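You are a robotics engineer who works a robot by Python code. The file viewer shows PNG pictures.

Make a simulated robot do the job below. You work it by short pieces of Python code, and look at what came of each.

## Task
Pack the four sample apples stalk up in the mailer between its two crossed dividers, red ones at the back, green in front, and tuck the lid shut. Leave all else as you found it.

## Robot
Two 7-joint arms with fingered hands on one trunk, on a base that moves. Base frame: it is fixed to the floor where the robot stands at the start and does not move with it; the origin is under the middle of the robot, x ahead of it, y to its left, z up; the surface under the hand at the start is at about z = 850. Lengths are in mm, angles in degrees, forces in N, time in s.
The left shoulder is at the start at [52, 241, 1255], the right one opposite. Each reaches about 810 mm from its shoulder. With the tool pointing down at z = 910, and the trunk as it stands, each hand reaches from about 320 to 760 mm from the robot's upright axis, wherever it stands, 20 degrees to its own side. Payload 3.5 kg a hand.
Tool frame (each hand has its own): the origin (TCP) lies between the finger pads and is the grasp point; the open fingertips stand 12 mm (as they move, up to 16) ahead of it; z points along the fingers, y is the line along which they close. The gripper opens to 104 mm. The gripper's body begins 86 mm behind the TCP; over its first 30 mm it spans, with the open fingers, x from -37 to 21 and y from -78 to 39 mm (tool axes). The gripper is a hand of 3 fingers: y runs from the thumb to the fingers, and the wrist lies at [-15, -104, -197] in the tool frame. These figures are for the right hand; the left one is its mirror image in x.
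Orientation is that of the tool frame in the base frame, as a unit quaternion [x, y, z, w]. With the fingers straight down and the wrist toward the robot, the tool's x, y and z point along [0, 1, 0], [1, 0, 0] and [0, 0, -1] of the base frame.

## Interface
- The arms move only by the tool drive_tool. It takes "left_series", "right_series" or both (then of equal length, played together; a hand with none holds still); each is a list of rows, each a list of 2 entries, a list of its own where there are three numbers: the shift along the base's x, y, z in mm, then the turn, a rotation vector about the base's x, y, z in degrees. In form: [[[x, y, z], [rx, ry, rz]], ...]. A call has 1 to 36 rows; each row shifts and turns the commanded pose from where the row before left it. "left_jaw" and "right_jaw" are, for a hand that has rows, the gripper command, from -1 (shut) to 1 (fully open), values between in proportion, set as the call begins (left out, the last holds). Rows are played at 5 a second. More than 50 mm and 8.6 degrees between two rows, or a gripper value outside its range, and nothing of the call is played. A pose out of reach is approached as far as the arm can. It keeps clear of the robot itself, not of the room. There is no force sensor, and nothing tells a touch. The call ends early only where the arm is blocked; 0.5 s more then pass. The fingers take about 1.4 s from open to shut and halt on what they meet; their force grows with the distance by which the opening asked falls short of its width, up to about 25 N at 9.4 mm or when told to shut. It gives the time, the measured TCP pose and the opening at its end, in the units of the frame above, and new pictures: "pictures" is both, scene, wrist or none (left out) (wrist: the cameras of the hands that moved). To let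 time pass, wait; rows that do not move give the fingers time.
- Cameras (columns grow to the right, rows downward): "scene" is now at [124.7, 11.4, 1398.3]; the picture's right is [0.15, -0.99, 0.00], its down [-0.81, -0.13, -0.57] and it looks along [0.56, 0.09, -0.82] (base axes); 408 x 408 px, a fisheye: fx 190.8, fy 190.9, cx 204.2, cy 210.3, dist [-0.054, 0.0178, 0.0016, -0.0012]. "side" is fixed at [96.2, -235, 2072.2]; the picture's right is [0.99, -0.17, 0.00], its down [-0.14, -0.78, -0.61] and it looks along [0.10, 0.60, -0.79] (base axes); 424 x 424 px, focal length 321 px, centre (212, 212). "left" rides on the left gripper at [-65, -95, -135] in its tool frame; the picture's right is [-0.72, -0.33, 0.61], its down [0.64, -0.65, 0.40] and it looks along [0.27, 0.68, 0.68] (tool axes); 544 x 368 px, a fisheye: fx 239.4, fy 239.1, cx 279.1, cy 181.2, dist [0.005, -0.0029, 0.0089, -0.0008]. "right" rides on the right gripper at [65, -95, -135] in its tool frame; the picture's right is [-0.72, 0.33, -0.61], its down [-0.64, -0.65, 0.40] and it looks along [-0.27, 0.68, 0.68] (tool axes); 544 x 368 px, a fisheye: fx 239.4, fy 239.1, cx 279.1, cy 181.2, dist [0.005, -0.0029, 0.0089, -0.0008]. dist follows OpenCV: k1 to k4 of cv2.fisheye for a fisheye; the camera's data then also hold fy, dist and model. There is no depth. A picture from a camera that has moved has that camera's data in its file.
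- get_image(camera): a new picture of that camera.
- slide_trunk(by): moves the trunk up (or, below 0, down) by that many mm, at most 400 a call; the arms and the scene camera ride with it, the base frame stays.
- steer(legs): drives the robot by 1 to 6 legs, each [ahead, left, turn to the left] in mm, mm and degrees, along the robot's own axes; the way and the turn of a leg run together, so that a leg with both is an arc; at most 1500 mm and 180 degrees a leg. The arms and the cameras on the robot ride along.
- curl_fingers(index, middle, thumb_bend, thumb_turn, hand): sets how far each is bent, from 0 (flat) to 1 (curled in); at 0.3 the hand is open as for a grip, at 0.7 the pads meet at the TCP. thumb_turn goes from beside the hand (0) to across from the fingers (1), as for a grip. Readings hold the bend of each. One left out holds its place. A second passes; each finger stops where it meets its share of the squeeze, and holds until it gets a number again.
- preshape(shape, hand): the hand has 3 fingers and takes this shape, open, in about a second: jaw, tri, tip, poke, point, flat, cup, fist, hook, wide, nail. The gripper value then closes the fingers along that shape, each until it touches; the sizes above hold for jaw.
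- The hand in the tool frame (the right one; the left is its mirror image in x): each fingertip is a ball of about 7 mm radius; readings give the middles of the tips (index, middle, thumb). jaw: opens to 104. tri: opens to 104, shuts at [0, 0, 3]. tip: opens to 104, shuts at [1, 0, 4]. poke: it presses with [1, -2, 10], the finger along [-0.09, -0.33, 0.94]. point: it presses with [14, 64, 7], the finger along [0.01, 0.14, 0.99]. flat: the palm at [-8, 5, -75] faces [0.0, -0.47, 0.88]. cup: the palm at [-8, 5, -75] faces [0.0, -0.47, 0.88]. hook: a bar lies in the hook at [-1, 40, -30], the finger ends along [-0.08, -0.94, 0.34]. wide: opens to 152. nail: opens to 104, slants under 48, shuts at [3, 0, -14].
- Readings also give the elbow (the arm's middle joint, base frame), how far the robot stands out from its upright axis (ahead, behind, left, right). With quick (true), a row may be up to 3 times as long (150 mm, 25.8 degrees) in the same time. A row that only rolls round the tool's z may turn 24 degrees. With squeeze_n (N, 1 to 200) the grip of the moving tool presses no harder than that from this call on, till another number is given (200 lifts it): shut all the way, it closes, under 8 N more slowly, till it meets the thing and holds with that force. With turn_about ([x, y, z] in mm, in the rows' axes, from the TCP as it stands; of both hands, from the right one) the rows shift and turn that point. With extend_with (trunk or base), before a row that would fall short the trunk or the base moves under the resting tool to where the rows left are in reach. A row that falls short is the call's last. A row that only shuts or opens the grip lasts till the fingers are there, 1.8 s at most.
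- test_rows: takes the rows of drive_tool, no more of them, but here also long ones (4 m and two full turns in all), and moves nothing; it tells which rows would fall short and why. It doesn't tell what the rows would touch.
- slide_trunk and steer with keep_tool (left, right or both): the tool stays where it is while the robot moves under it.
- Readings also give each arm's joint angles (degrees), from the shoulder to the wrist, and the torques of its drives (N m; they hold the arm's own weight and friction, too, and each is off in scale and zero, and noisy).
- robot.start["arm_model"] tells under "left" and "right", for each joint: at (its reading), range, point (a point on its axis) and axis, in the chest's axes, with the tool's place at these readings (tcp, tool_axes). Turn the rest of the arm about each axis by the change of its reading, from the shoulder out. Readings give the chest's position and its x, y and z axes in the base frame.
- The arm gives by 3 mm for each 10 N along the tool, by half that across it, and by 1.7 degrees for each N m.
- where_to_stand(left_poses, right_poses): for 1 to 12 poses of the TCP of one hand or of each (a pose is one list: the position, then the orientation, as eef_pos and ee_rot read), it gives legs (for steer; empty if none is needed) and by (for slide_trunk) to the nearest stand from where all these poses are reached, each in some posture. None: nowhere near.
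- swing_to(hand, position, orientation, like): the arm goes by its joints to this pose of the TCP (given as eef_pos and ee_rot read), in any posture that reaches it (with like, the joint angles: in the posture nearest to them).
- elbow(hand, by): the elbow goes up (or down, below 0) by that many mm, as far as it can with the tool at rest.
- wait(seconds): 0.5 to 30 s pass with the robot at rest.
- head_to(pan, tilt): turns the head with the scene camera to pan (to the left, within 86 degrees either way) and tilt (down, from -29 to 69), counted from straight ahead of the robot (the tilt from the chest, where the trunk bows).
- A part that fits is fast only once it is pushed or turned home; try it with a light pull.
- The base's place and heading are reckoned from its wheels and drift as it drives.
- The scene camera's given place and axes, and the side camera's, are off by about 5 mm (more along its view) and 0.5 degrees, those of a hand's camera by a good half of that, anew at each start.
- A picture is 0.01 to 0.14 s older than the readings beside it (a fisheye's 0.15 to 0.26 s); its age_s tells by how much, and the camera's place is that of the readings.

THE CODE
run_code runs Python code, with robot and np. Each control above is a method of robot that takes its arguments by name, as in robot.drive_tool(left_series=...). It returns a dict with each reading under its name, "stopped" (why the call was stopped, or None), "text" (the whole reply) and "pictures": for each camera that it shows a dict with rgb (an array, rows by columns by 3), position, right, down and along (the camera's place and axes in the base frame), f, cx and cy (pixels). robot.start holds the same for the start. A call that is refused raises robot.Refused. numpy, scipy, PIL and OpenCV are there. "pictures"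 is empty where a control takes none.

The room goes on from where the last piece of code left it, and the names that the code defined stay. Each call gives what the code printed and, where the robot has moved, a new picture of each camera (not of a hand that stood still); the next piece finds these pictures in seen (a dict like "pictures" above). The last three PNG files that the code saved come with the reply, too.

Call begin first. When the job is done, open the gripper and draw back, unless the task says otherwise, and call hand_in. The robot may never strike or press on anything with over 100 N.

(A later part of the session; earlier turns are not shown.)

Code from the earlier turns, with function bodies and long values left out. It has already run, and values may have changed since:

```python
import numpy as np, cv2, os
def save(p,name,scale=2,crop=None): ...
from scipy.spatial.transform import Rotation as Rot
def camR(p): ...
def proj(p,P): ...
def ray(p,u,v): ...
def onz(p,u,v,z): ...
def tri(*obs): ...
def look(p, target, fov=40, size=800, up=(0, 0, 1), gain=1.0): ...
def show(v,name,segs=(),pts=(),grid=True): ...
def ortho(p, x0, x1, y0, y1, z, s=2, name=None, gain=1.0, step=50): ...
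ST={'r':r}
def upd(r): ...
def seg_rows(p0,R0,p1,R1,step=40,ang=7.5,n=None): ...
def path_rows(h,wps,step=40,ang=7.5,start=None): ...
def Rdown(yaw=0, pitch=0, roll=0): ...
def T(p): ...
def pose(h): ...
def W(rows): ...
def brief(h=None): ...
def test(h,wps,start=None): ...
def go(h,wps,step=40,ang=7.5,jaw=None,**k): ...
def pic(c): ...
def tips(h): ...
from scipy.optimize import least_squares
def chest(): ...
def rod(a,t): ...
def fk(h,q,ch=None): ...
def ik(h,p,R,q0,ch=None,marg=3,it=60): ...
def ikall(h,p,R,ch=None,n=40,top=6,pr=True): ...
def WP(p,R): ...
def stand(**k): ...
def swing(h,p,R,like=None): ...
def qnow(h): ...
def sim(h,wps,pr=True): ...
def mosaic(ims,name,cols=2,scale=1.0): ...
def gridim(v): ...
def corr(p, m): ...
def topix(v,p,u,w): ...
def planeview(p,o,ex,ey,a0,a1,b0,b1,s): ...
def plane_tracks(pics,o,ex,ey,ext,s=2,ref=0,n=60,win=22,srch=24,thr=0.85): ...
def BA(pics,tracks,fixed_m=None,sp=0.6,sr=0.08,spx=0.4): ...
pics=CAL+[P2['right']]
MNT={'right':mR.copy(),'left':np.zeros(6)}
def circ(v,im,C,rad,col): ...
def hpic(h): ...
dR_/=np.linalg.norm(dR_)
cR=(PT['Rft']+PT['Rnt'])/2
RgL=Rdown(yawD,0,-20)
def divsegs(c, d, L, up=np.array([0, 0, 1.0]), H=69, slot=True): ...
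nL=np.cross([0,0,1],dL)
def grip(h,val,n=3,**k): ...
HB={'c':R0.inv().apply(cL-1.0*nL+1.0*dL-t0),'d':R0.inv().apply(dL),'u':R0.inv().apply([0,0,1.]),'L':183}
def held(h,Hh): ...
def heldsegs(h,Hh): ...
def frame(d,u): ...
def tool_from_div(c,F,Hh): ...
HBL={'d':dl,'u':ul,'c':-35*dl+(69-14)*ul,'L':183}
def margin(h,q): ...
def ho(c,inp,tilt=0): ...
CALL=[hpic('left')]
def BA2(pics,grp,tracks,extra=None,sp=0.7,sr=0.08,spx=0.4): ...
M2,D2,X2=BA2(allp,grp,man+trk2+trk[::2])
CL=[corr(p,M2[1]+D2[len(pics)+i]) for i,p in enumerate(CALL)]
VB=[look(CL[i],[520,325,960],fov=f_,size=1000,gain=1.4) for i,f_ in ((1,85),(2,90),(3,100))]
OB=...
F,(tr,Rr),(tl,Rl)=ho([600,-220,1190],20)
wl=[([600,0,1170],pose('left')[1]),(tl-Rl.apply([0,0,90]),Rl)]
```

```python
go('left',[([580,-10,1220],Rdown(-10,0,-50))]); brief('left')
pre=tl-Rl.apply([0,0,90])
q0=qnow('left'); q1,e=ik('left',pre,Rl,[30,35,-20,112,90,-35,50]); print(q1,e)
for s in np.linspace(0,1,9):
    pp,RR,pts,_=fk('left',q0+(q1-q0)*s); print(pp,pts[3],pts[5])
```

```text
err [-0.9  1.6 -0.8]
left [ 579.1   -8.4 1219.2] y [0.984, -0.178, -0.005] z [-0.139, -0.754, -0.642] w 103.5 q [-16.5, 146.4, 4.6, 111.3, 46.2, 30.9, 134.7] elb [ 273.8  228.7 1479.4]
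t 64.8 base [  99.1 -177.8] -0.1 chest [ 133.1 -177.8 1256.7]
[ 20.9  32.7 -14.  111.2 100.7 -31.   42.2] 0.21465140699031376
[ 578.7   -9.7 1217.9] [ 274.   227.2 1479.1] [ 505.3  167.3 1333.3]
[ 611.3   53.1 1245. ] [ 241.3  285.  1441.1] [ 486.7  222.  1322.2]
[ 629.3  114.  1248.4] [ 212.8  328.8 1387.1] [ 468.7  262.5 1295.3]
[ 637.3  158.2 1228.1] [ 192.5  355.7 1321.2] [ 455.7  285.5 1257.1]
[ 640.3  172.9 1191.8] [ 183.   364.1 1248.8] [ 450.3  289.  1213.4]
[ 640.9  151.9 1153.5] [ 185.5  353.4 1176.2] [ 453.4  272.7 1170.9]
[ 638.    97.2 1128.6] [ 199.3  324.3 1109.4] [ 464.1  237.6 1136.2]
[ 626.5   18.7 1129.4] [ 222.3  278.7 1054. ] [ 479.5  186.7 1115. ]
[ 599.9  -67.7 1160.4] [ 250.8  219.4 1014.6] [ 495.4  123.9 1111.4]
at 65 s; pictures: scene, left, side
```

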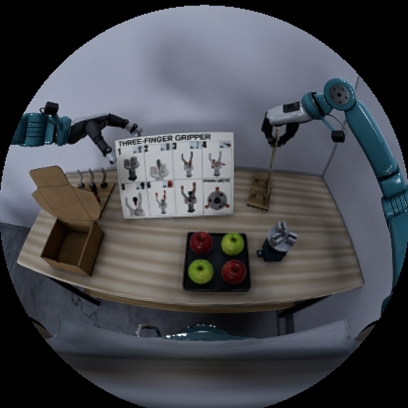

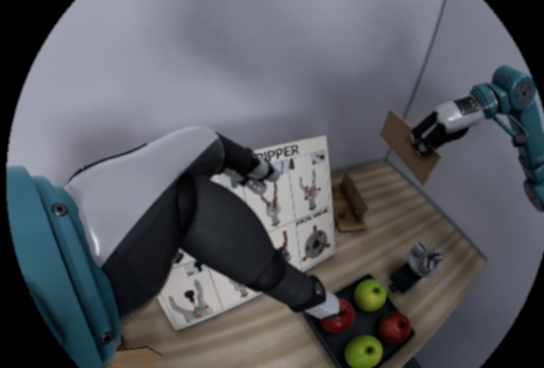

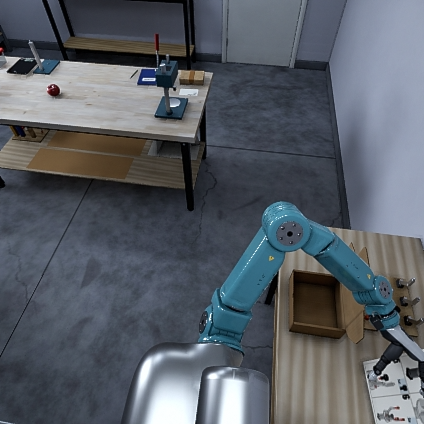

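```python
r=upd(robot.elbow(hand='left',by=-300)); brief('left'); print(r['text'][:300])
```

```text
left [ 578.6   -9.5 1219. ] y [0.984, -0.178, -0.005] z [-0.139, -0.754, -0.642] w 103.5 q [-21.8, 129.9, 21.2, 111.3, 1.5, 22.9, 171.8] elb [ 268.4  286.2 1424. ]
t 66.2 base [  99.  -177.9] -0.1 chest [ 132.7 -176.9 1258.8]
time: 66.2
left_eef_pos: [551.2, -176.3, 1219.0]
left_ee_rot: [0.772, 0.474, -0.362, 0.219]
left_gripper_width: 103.5
left_shape: jaw
left_bend: [0.3, 0.3, 0.3, 0.97]
left_fingertips: [[-5.8, 57.7, 3.7], [10.0, 59.2, 3.6], [-0.4, -60.4, 2.2]]
left_joint angles: [-21.8, 129.9, 21.2, 111.3, 1.5, 22.9,
at 66 s; pictures: scene, side
```

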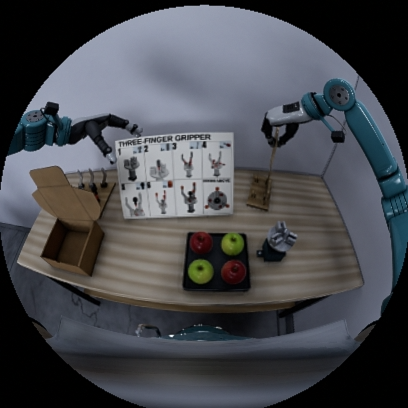

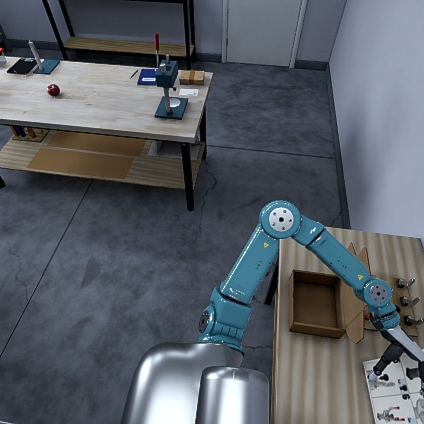

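```python
def swingcheck(h,q1,n=9):
    q0=qnow(h)
    for s in np.linspace(0,1,n):
        pp,RR,pts,_=fk(h,q0+(q1-q0)*s); print('  tcp',pp,'elb',pts[3],'wrist',pts[5])
tgt=np.array([600,-80,1350.]); Rt=Rdown(0,0,-50)
res=ikall('left',tgt,Rt,n=60,top=10)
q1,e=ik('left',tgt,Rt,[70,50,-30,110,90,-50,40]); print(q1,e); swingcheck('left',q1)
```

```text
margin 40 [107, 50, -65, 104, -87, 64, -101] elbow [ 361.9  275.5 1315. ]
  margin 39 [113, 51, -72, 105, 96, -60, 79] elbow [ 353.2  279.6 1329.1]
  margin 34 [89, 39, -38, 104, -100, 81, -102] elbow [ 400.1  239.3 1255.2]
  margin 34 [89, 39, -38, 105, 80, -81, 78] elbow [ 400.3  239.1 1254.9]
  margin 29 [141, 51, -109, 105, 113, -41, 73] elbow [ 308.3  279.2 1402.8]
  margin 19 [-45, 128, 79, 105, 109, -45, 75] elbow [ 317.8  282.3 1386.9]
  margin 13 [-27, 134, 53, 105, 127, -33, 64] elbow [ 286.6  265.4 1439.5]
  margin 13 [157, 44, -132, 104, -47, 30, -120] elbow [ 279.4  258.1 1452.1]
  margin 7 [78, 15, -10, 105, 60, -108, 69] elbow [ 441.   137.1 1196.6]
  margin 6 [77, 13, -8, 105, -122, 109, -112] elbow [ 442.5  129.1 1194.6]
[ 92.4  41.8 -42.7 104.5  83.  -77.6  78.7] 0.0026194379787007924
  tcp [ 579.    -9.3 1219.2] elb [ 269.2  287.9 1424.5] wrist [ 505.3  167.5 1334.8]
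  tcp [ 629.1   78.3 1305.5] elb [ 214.6  324.2 1398.7] wrist [ 476.1  231.9 1360.6]
  tcp [ 648.   173.  1360.7] elb [ 180.1  349.7 1352.9] wrist [ 450.5  278.1 1363.7]
  tcp [ 655.3  244.7 1373. ] elb [ 172.4  363.1 1298.2] wrist [ 439.9  301.9 1353.1]
  tcp [ 668.8  266.4 1355.1] elb [ 192.4  363.8 1247.7] wrist [ 448.2  301.2 1342.4]
  tcp [ 688.3  226.5 1333.6] elb [ 235.2  351.9 1213.3] wrist [ 470.3  275.7 1344.6]
  tcp [ 694.7  135.3 1328.5] elb [ 291.2  328.  1203.8] wrist [ 494.7  227.7 1367.6]
  tcp [ 666.6   21.3 1339.3] elb [ 347.9  293.2 1222.4] wrist [ 507.   160.9 1410.8]
  tcp [ 600.  -80. 1350.] elb [ 392.7  249.1 1266.7] wrist [ 495.5   80.8 1465.2]
at 66 s; pictures: none, as the robot has not moved
```

```python
swing('left',tgt,Rt,q1)
wl=[([610,-70,1260],Rdown(0,0,-80)),(pre,Rl)]
sim('left',wl+[(tl,Rl)]); t=test('left',wl+[(tl,Rl)])
```

```text
left [ 599.4  -80.  1350.7] y [1.0, -0.004, 0.004] z [-0.001, -0.767, -0.642] w 103.5 q [125.6, 52.3, -89.2, 104.5, 102.9, -50.6, 76.8] elb [ 333.7  283.6 1362. ]
t 71.2 base [  99.  -177.9] -0.1 chest [ 132.2 -177.4 1260.2]
  q [99, 65, -91, 115, 103, -10, 74] e 0.3 elb [ 306.8  323.8 1269.2] wrist [ 505.2  126.6 1279.4]
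  q [28, 47, -31, 111, 128, -16, 24] e 0.2 elb [ 262.   272.  1068.1] wrist [ 495.5  123.9 1111.2]
  q [54, 46, -65, 113, 125, 8, 32] e 0.1 elb [ 332.7  262.7 1118.5] wrist [ 495.6   35.3 1126.8]
every row is in reach
left fingertips at the last pose, as now bent (base frame): [[585.0, -342.0, 1181.0], [584.0, -346.0, 1165.0], [473.0, -308.0, 1176.0]]
at 71 s; pictures: scene, left, side
```

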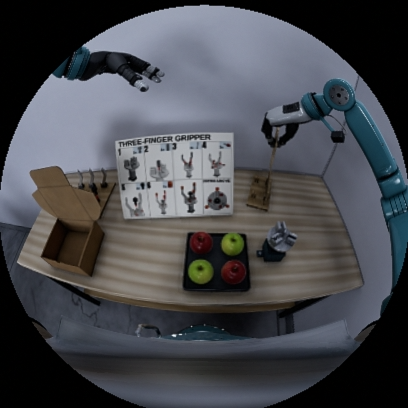

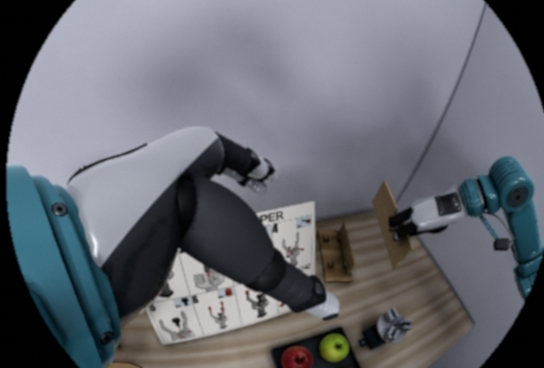

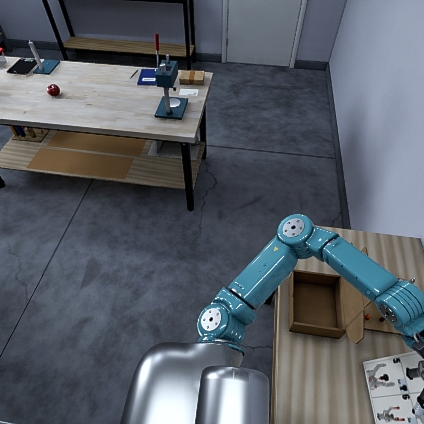

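```python
v4=look(CL[4],[560,300,1020],fov=70,size=1000,gain=1.3); show(v4,'a.png')
F,(tr,Rr),(tl,Rl)=ho([600,-250,1250],20); pre=tl-Rl.apply([0,0,80])
wl=[(pre,Rl)]
sim('left',wl+[(tl,Rl)]); t=test('left',wl+[(tl,Rl)]); sim('right',[(tr,Rr)]); t2=test('right',[(tr,Rr)])
go('left',wl,jaw=-0.2); go('right',[(tr,Rr)],step=25,ang=5); upd(robot.wait(seconds=0.5)); brief()
pl=hpic('left'); pr=hpic('right'); c,d,u=held('right',HB)
vl=look(pl,c-35*u,fov=70,size=800,gain=1.2); show(vl,'b.png',segs=heldsegs('right',HB))
vr=look(pr,c-35*u,fov=80,size=800,gain=1.5); show(vr,'c.png',segs=heldsegs('right',HB))
```

```text
q [52, 53, -54, 117, 39, -2, 125] e 0.3 elb [ 310.5  290.7 1135.3] wrist [ 495.4   84.  1172.9]
  q [50, 36, -49, 116, 31, -17, 124] e 0.3 elb [ 347.8  222.3 1089.8] wrist [ 495.5    5.3 1186.9]
every row is in reach
left fingertips at the last pose, as now bent (base frame): [[576.0, -371.0, 1241.0], [576.0, -375.0, 1225.0], [464.0, -337.0, 1236.0]]
  q [58, 48, -38, 119, 73, -31, 95] e 0.2 elb [ 335.3 -632.7 1149.6] wrist [ 495.3 -446.7 1284.5]
every row is in reach
right fingertips at the last pose, as now bent (base frame): [[510.0, -409.0, 1304.0], [510.0, -409.0, 1287.0], [497.0, -407.0, 1298.0]]
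left [ 598.6 -107.4 1222.3] y [1.0, -0.0, -0.006] z [0.001, -0.985, 0.173] w 40.9 q [52.2, 53.5, -53.5, 117.2, 40.5, -2.9, 123.8] elb [ 315.5  293.5 1132.5]
right [ 600.6 -249.7 1298.7] y [1.0, 0.005, -0.001] z [-0.005, 1.0, 0.003] w 0.0 q [58.5, 48.2, -37.4, 118.5, 73.1, -30.8, 94.5] elb [ 337.1 -631.2 1143.8]
t 79.1 base [  99.  -177.9] -0.1 chest [ 133.1 -177.3 1256.5]
at 79 s; pictures: scene, right, left, side, a.png, b.png, c.png
```

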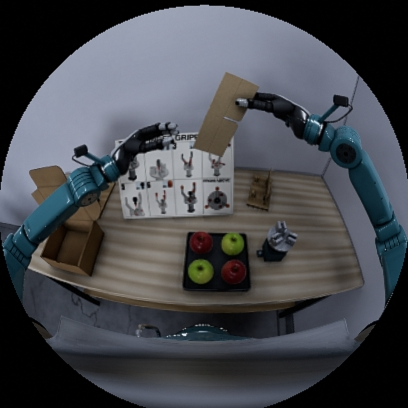

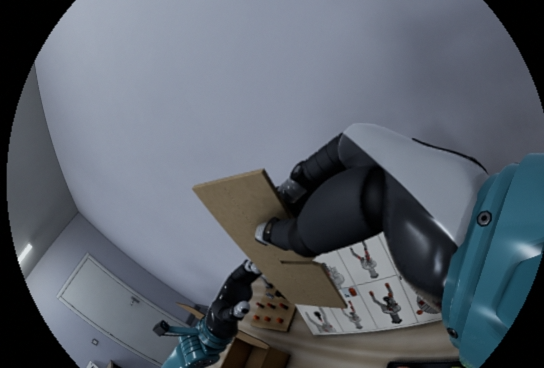

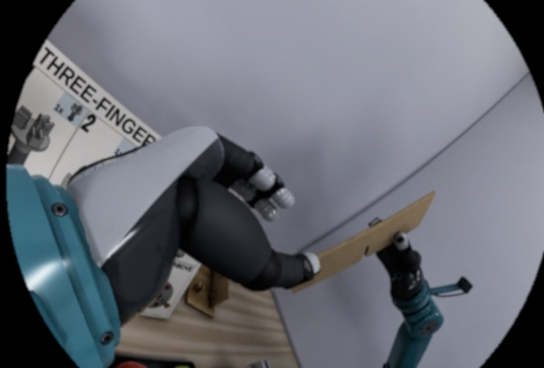

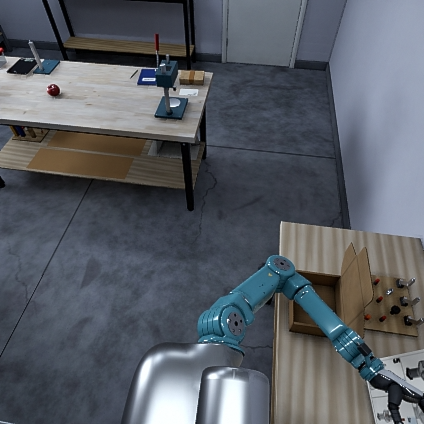

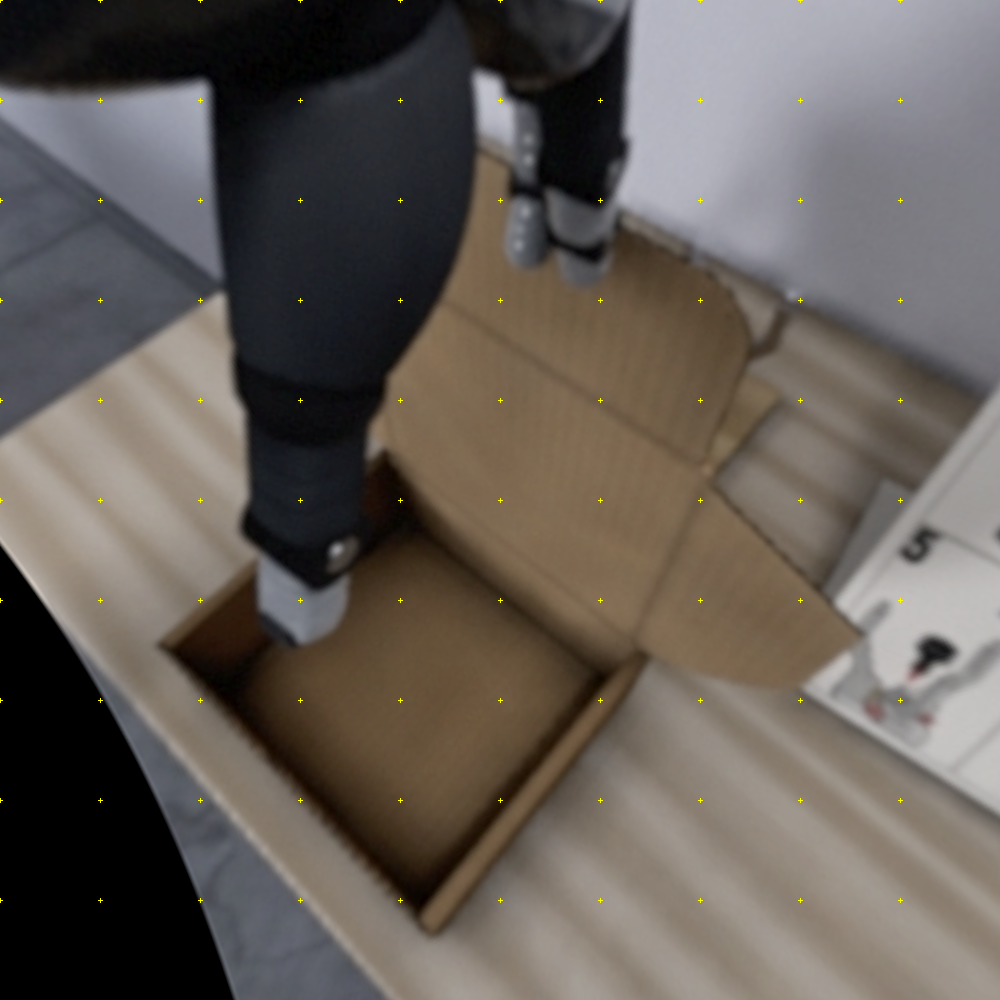

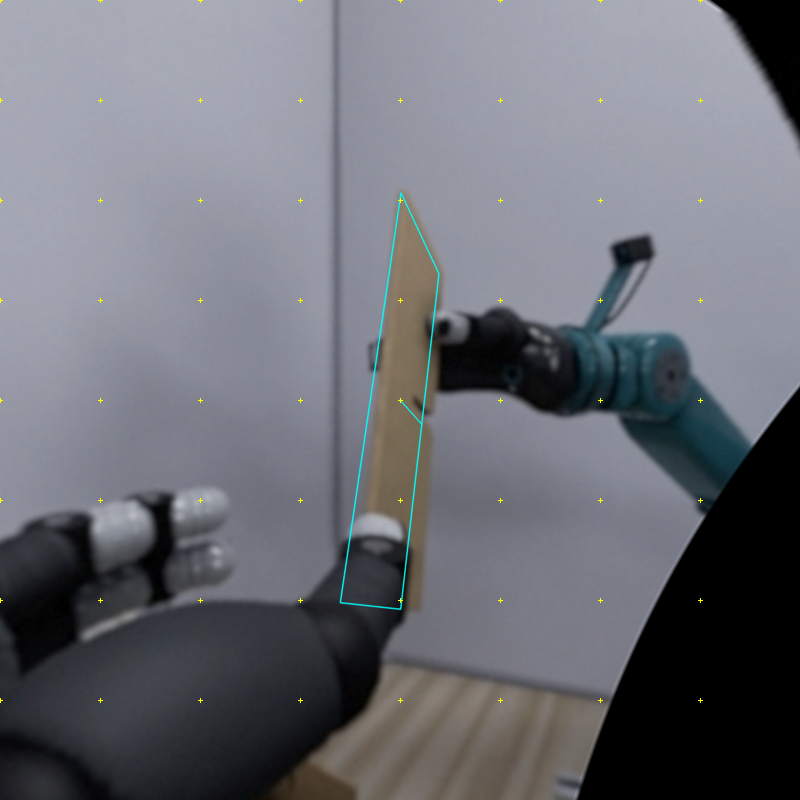

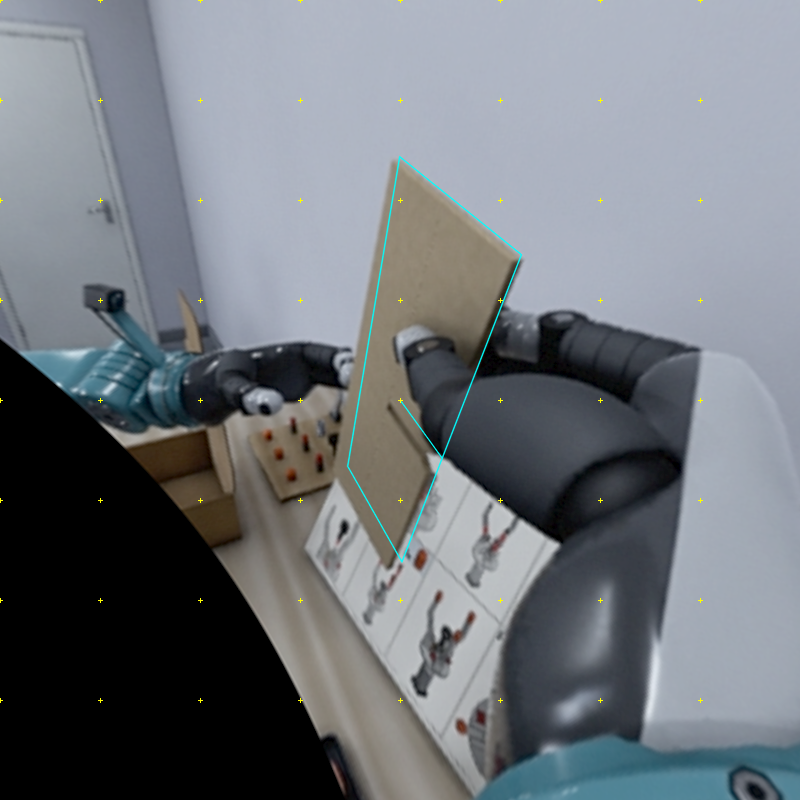

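```python
def fitdiv(c,d,u,obs,sp=10,sr=10):
    F0=frame(d,u)
    def f(x):
        F=Rot.from_rotvec(np.radians(x[3:])).as_matrix()@F0; res=[x[:3]/sp,x[3:]/sr]
        for v,m,uv in obs:
            P=c+x[:3]+F@np.array(m,float); dist=np.linalg.norm(P-v['position'])
            res.append((proj(v,P)-uv)*dist/v['f']/0.7)
        return np.concatenate(res)
    s=least_squares(f,np.zeros(6)); F=Rot.from_rotvec(np.radians(s.x[3:])).as_matrix()@F0
    print('fit',s.x,'res mm',np.round(s.fun[6:]*0.7,1).tolist())
    return c+s.x[:3],F[:,0],F[:,2]
def sethold(h,Hh,c,d,u):
    t,R=pose(h); Hh=dict(Hh); Hh.update(c=R.inv().apply(c-t),d=R.inv().apply(d),u=R.inv().apply(u)); return Hh
h_=91.7
c,d,u=fitdiv(*held('right',HB),[(vr,(-h_,-2,-69),(392,162)),(vr,(-h_,-2,0),(517,264)),(vr,(h_,-2,0),(390,568)),(vr,(h_,-2,-69),(336,476)),(vr,(0,-2,-35),(390,405)),
 (vl,(-h_,-2,-69),(404,191)),(vl,(-h_,-2,0),(440,270)),(vl,(h_,-2,0),(420,611)),(vl,(0,-2,-35),(416,399))])
HB=sethold('right',HB,c,d,u); print(c,np.round(frame(d,u),3).tolist())
tl,Rl=tool_from_div(c,frame(d,u),HBL); print(tl)
go('left',[(tl-Rl.apply([0,0,40]),Rl)],step=20,jaw=-0.45); upd(robot.wait(seconds=0.5)); brief('left')
pl=hpic('left'); pr=hpic('right'); ps=pic('scene')
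vl=look(pl,c-35*u,fov=70,size=800,gain=1.2); show(vl,'a.png',segs=heldsegs('right',HB),pts=list(tips('left')))
vr=look(pr,c-35*u,fov=80,size=800,gain=1.5); show(vr,'b.png',segs=heldsegs('right',HB),pts=list(tips('left')))
```

```text
fit [-3.1 -0.9 -0.5 -0.8  1.8  1.4] res mm [0.1, -1.4, -0.3, -2.9, -0.2, 2.0, -0.9, -1.1, 0.1, 0.2, 0.7, 1.0, 0.7, 1.6, -0.6, 0.3, -2.0, 1.3]
[ 597.9 -251.  1249.7] [[-0.037, 0.999, 0.019], [0.335, 0.031, -0.942], [-0.942, -0.028, -0.336]]
[ 595.6 -187.5 1235.2]
left [ 594.6 -149.  1226.6] y [0.999, 0.031, -0.025] z [0.035, -0.983, 0.18] w 29.1 q [46.6, 42.8, -46.1, 120.2, 30.8, -15.6, 127.4] elb [ 324.8  250.7 1092.7]
t 80.7 base [  99.  -177.9] -0.1 chest [ 133.1 -177.2 1256.5]
at 81 s; pictures: scene, left, side, a.png, b.png
```

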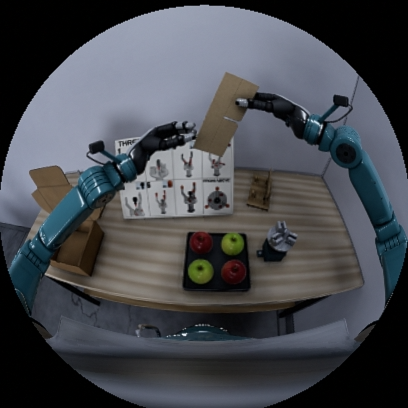

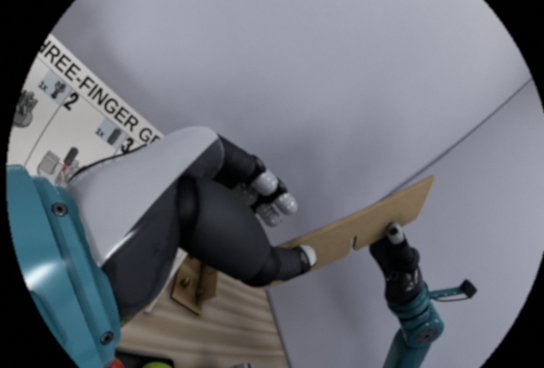

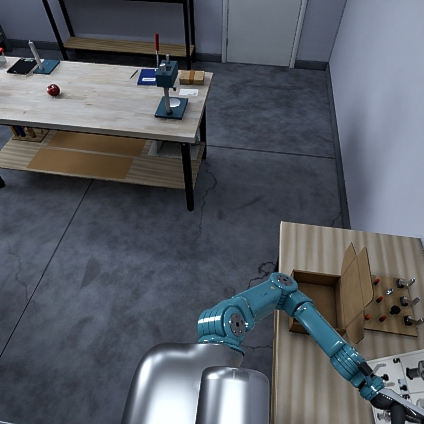

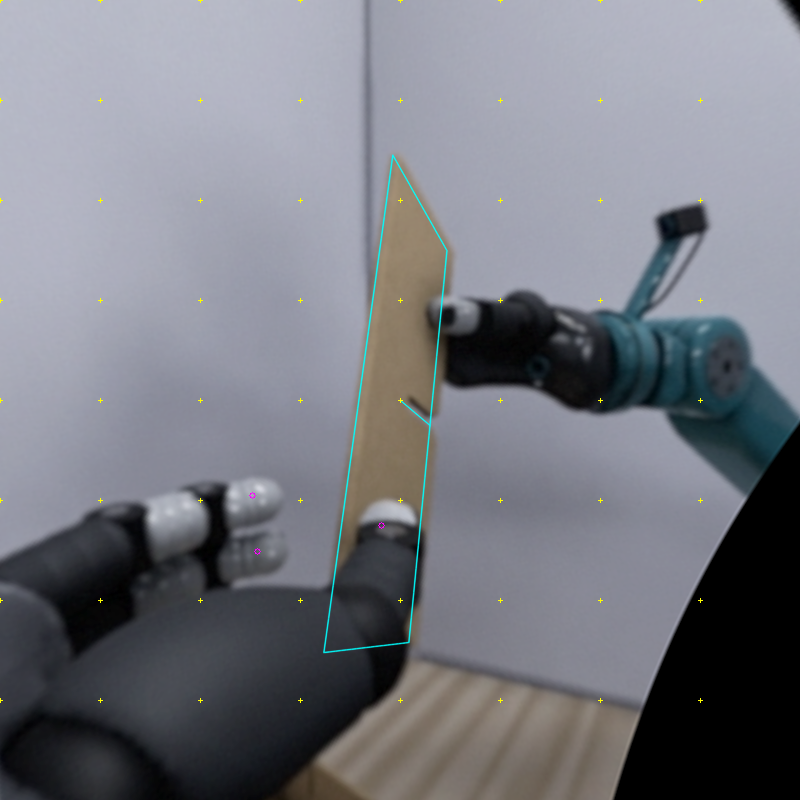

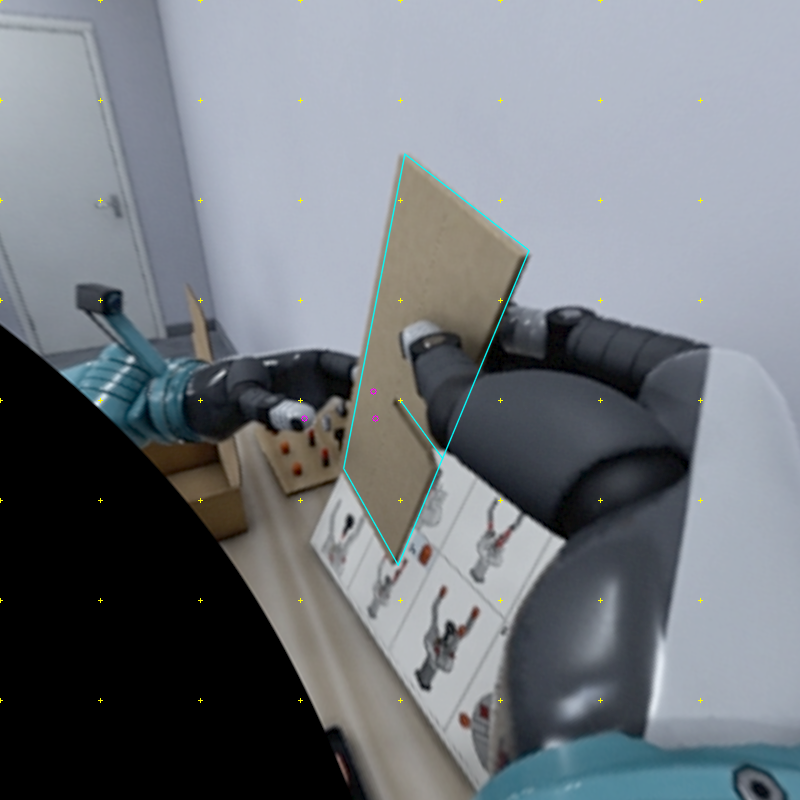

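```python
go('left',[(tl+Rl.apply([0,0,1]),Rl)],step=10)
grip('left',-1,squeeze_n=15); brief(); print(ST['r']['left_fingertips'])
pl=hpic('left'); pr=hpic('right')
vl=look(pl,c-35*u,fov=70,size=800,gain=1.2); show(vl,'a.png',segs=heldsegs('right',HB),pts=list(tips('left')))
vr=look(pr,c-35*u,fov=80,size=800,gain=1.5); show(vr,'b.png',segs=heldsegs('right',HB),pts=list(tips('left')))
```

```text
left [ 597.6 -187.1 1236.4] y [0.999, 0.033, -0.029] z [0.038, -0.983, 0.18] w 0.5 q [47.8, 34.1, -45.9, 118.8, 27.5, -22.3, 126.5] elb [ 343.9  213.3 1074.3]
right [ 600.1 -249.3 1298.3] y [1.0, 0.005, -0.001] z [-0.005, 1.0, 0.003] w 0.0 q [58.5, 48.2, -37.4, 118.5, 73.2, -30.8, 94.4] elb [ 337.1 -631.2 1143.8]
t 84.0 base [  99.  -177.9] -0.1 chest [ 133.1 -177.3 1256.5]
[[-8.0, 5.0, 3.5], [11.1, 7.0, 3.2], [-1.2, -8.8, 3.3]]
at 84 s; pictures: scene, left, side, a.png, b.png
```

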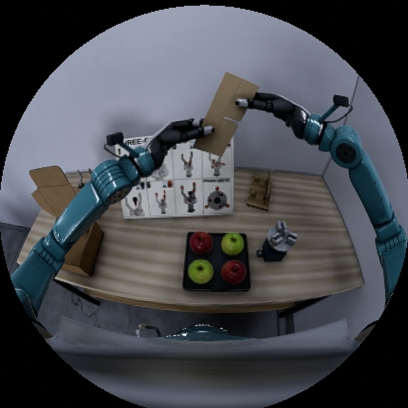

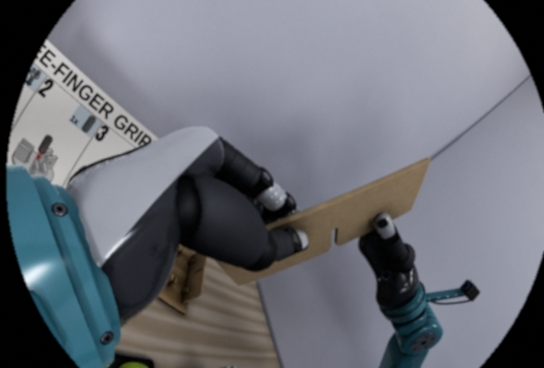

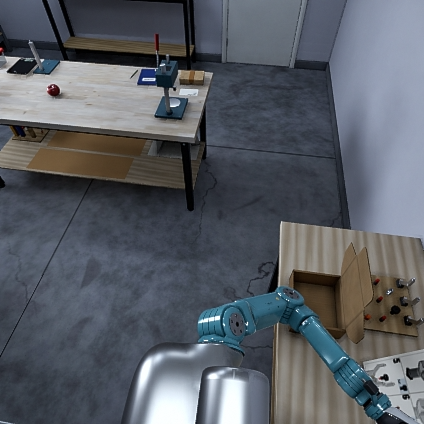

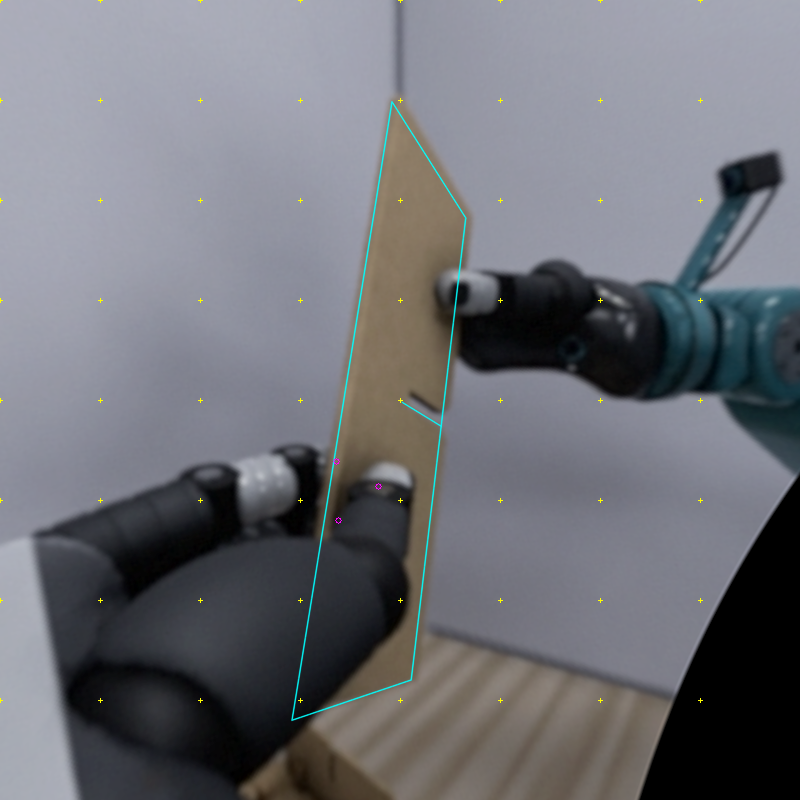

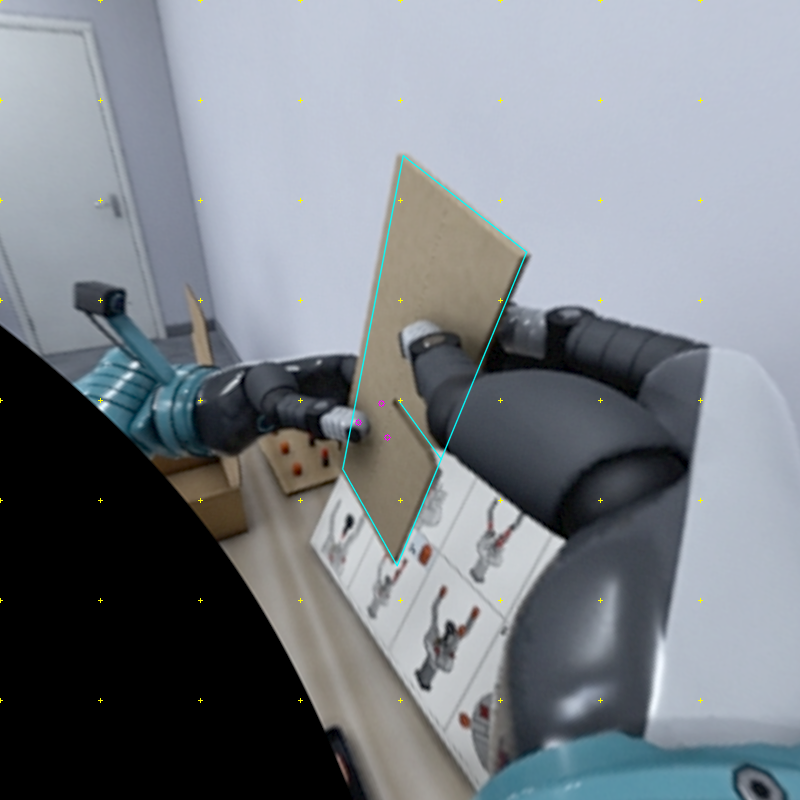

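```python
HBL=sethold('left',HBL,*held('right',HB))
grip('right',-0.45); t,R=pose('right'); go('right',[(t-R.apply([0,0,50]),R)],step=15); upd(robot.wait(seconds=0.5)); brief(); print(ST['r']['left_fingertips'])
pl=hpic('left'); pr=hpic('right')
vl=look(pl,c-35*u,fov=70,size=800,gain=1.2); show(vl,'a.png',segs=heldsegs('left',HBL))
vr=look(pr,c-35*u,fov=70,size=800,gain=1.5); show(vr,'b.png',segs=heldsegs('left',HBL))
```

```text
left [ 597.5 -187.1 1236.4] y [0.999, 0.032, -0.024] z [0.036, -0.983, 0.181] w 0.0 q [47.8, 34.1, -45.9, 118.8, 27.4, -22.2, 126.4] elb [ 345.5  216.7 1077. ]
right [ 600.9 -299.  1297.6] y [1.0, 0.005, -0.001] z [-0.005, 1.0, 0.003] w 26.8 q [54.9, 55.6, -33.1, 116.5, 91.8, -28.9, 78.6] elb [ 308.5 -660.8 1157.1]
t 87.7 base [  99.  -177.9] -0.1 chest [ 133.1 -177.2 1256.5]
[[-9.3, 2.9, 4.5], [9.4, 7.4, 3.2], [0.0, -8.5, 2.4]]
at 88 s; pictures: scene, right, side, a.png, b.png
```

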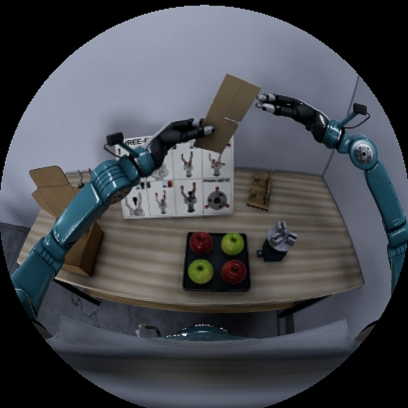

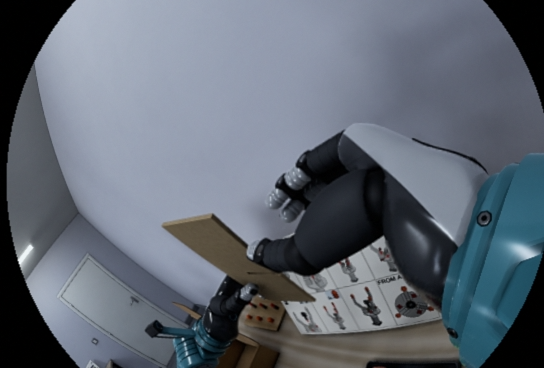

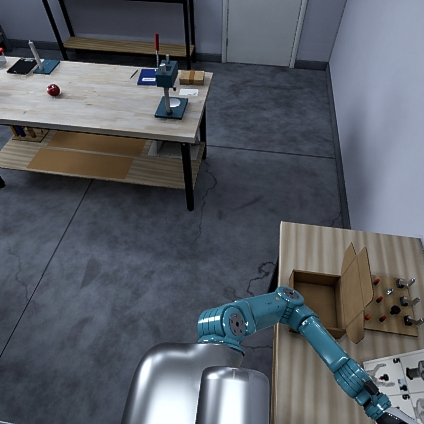

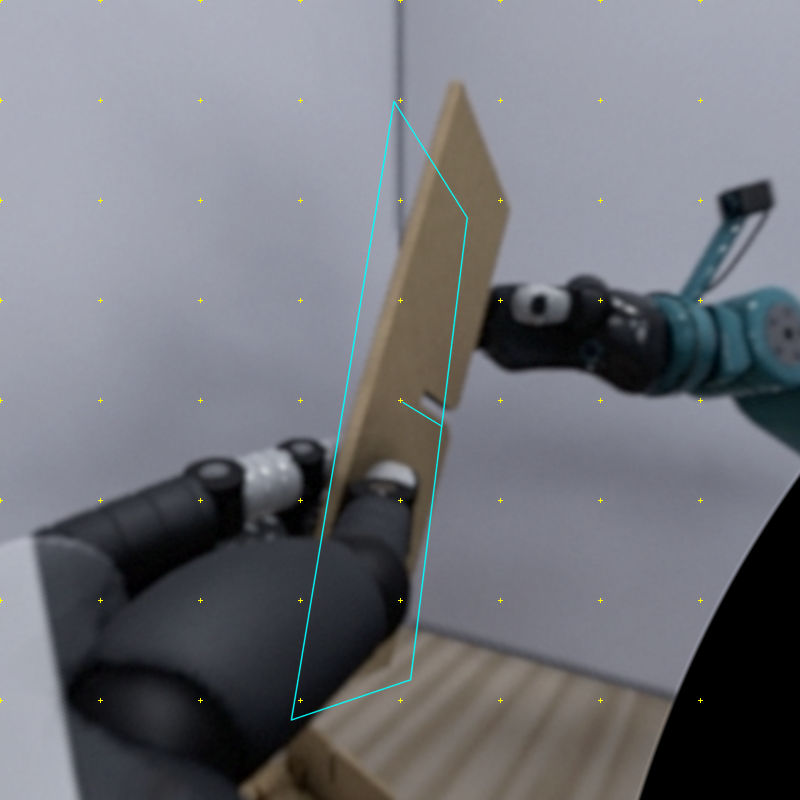

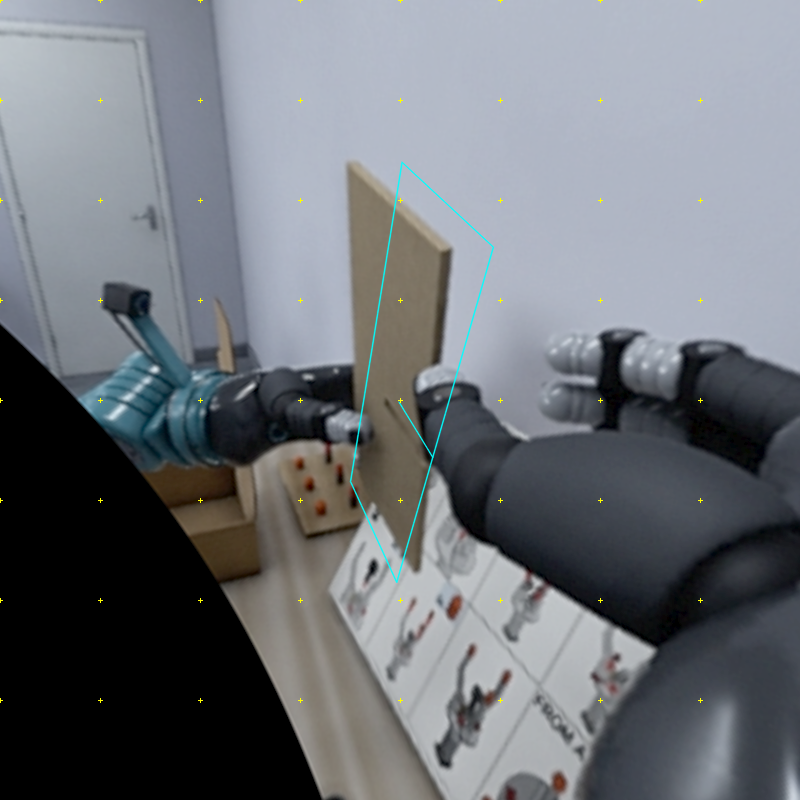

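```python
c,d,u=fitdiv(*held('left',HBL),[(vr,(-h_,-2,-69),(347,165)),(vr,(-h_,-2,0),(443,251)),(vr,(h_,-2,0),(417,571)),(vr,(0,-2,-35),(386,400)),
 (vl,(-h_,-2,-69),(461,83)),(vl,(-h_,-2,0),(510,209)),(vl,(h_,-2,0),(388,666)),(vl,(0,-2,-35),(424,395))],sr=30)
HBL=sethold('left',HBL,c,d,u)
for i in range(3):
    upd(robot.wait(seconds=2)); print(ST['r']['left_fingertips'],ST['r']['left_bend'])
pl=hpic('left'); pr=hpic('right')
vl=look(pl,c-35*u,fov=70,size=800,gain=1.2); show(vl,'a.png',segs=heldsegs('left',HBL))
vr=look(pr,c-35*u,fov=70,size=800,gain=1.5); show(vr,'b.png',segs=heldsegs('left',HBL))
print({k:np.round(v,3).tolist() for k,v in HBL.items()})
```

```text
fit [-2.1 -1.3  1.9  0.4 -9.7  0.7] res mm [-0.4, -2.0, -0.3, -0.8, -1.0, 1.2, -0.0, 0.5, 0.3, 0.7, -0.1, 0.8, -0.8, -0.6, -1.2, 0.7]
[[-9.3, 2.9, 4.5], [9.4, 7.4, 3.2], [-1.6, -9.0, 2.1]] [0.71, 0.7, 0.69, 1.0]
[[-9.3, 2.9, 4.5], [9.4, 7.4, 3.2], [-1.6, -9.0, 2.1]] [0.71, 0.7, 0.69, 1.0]
[[-9.3, 2.9, 4.5], [9.4, 7.4, 3.2], [-1.6, -9.0, 2.1]] [0.71, 0.7, 0.69, 1.0]
{'d': [0.852, 0.157, -0.5], 'u': [0.496, 0.066, 0.866], 'c': [-2.799, -4.791, 66.293], 'L': 183}
at 94 s; pictures: scene, side, a.png, b.png
```

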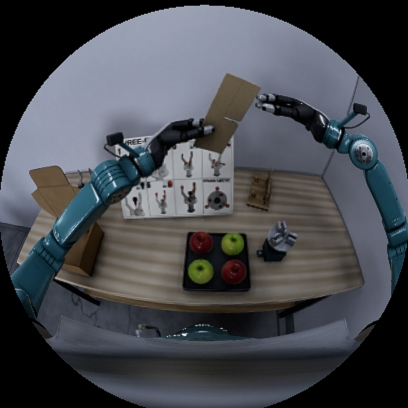

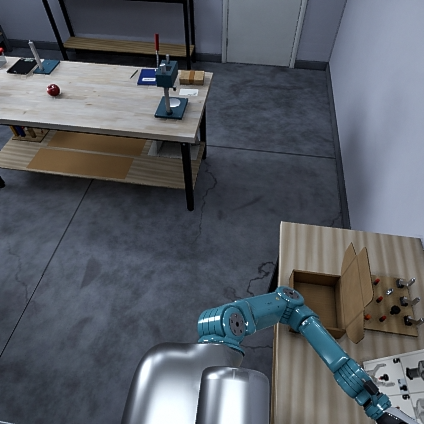

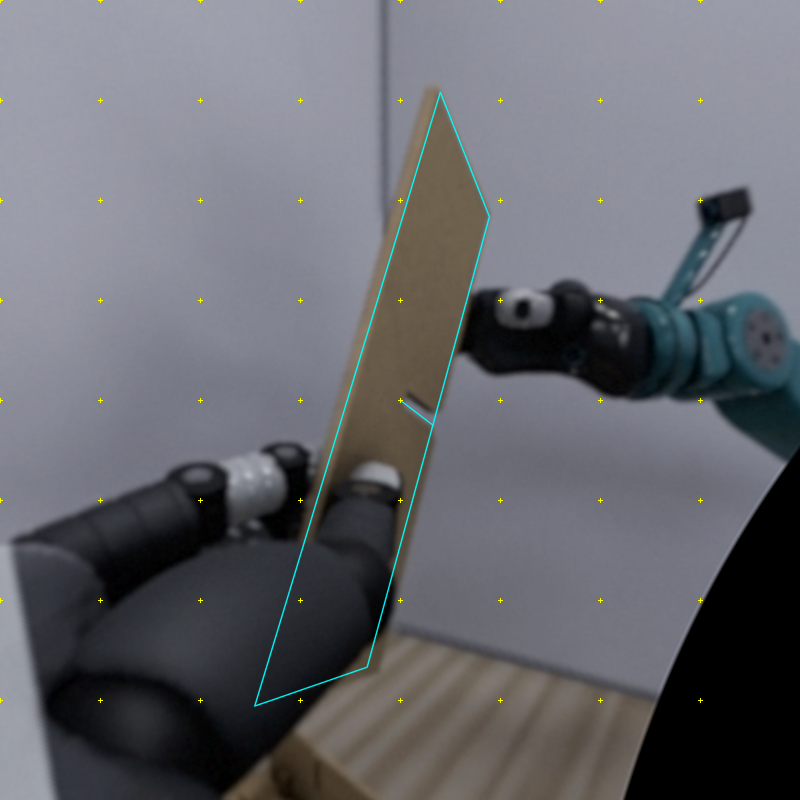

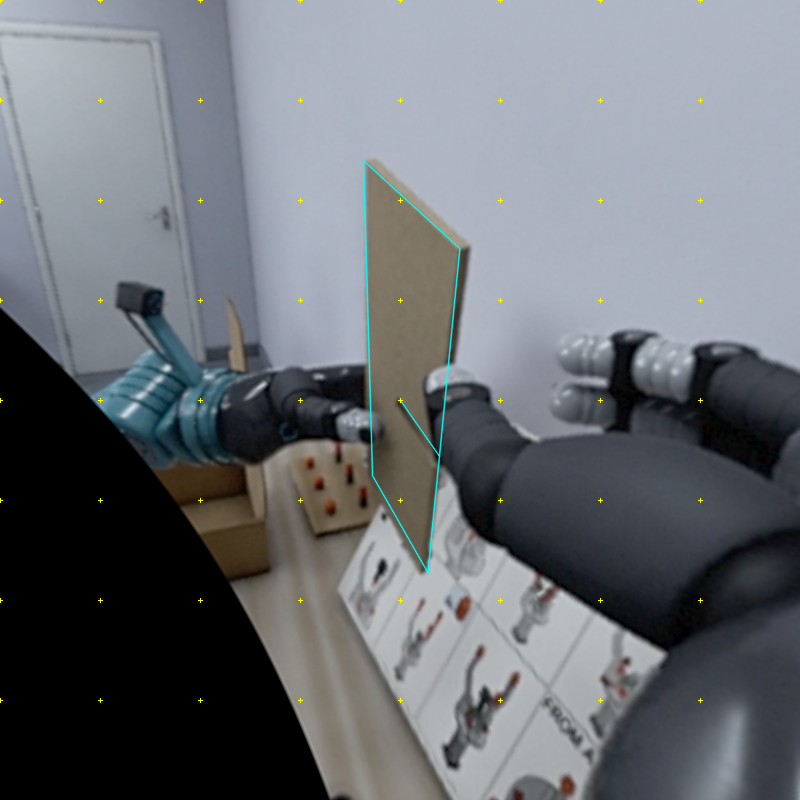

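```python
t,R=pose('left'); go('left',[(t+[0,50,30],R)],step=20)
cR=cR+0.7*dR_-0.5*nL
gR=cR-47*dR_+[0,0,-16]
wp=[([640,-400,1180],Rdown(45,0,20)),(gR+[-20,-10,100],RgL),(gR+[0,0,40],RgL,20)]
sim('right',wp+[(gR,RgL)]); t=test('right',wp+[(gR,RgL)])
if 'every row' in t['text']:
    go('right',wp,jaw=-0.6); upd(robot.wait(seconds=0.5)); brief('right')
    p=hpic('right'); v=look(p,gR,fov=70,size=900,gain=1.5); tp=tips('right')
    show(v,'a.png',segs=divsegs(cR,dR_,163),pts=list(tp))
```

```text
q [83, 42, -46, 75, 98, -90, -7] e 0.2 elb [ 389.7 -603.5 1224.9] wrist [ 624.  -531.6 1360.2]
  q [69, 40, -51, 70, 82, -65, -60] e 0.0 elb [ 379.9 -594.3 1160.9] wrist [ 646.3 -521.2 1205.8]
  q [66, 33, -52, 59, 82, -59, -68] e 0.2 elb [ 391.5 -565.  1141.3] wrist [ 666.1 -511.1 1145.8]
  q [63, 31, -52, 54, 83, -55, -73] e 0.1 elb [ 390.4 -554.3 1126.6] wrist [ 666.2 -511.2 1105.8]
every row is in reach
right fingertips at the last pose, as now bent (base frame): [[602.0, -609.0, 910.0], [615.0, -618.0, 916.0], [581.0, -646.0, 912.0]]
right [ 750.8 -428.7  954.9] y [0.319, 0.948, 0.004] z [0.325, -0.106, -0.94] w 22.4 q [65.3, 32.7, -49.9, 58.5, 80.9, -59.9, -68.4] elb [ 390.2 -562.7 1137.4]
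t 99.9 base [  99.1 -177.8] -0.1 chest [ 133.2 -177.3 1256. ]
at 100 s; pictures: scene, right, left, side, a.png
```

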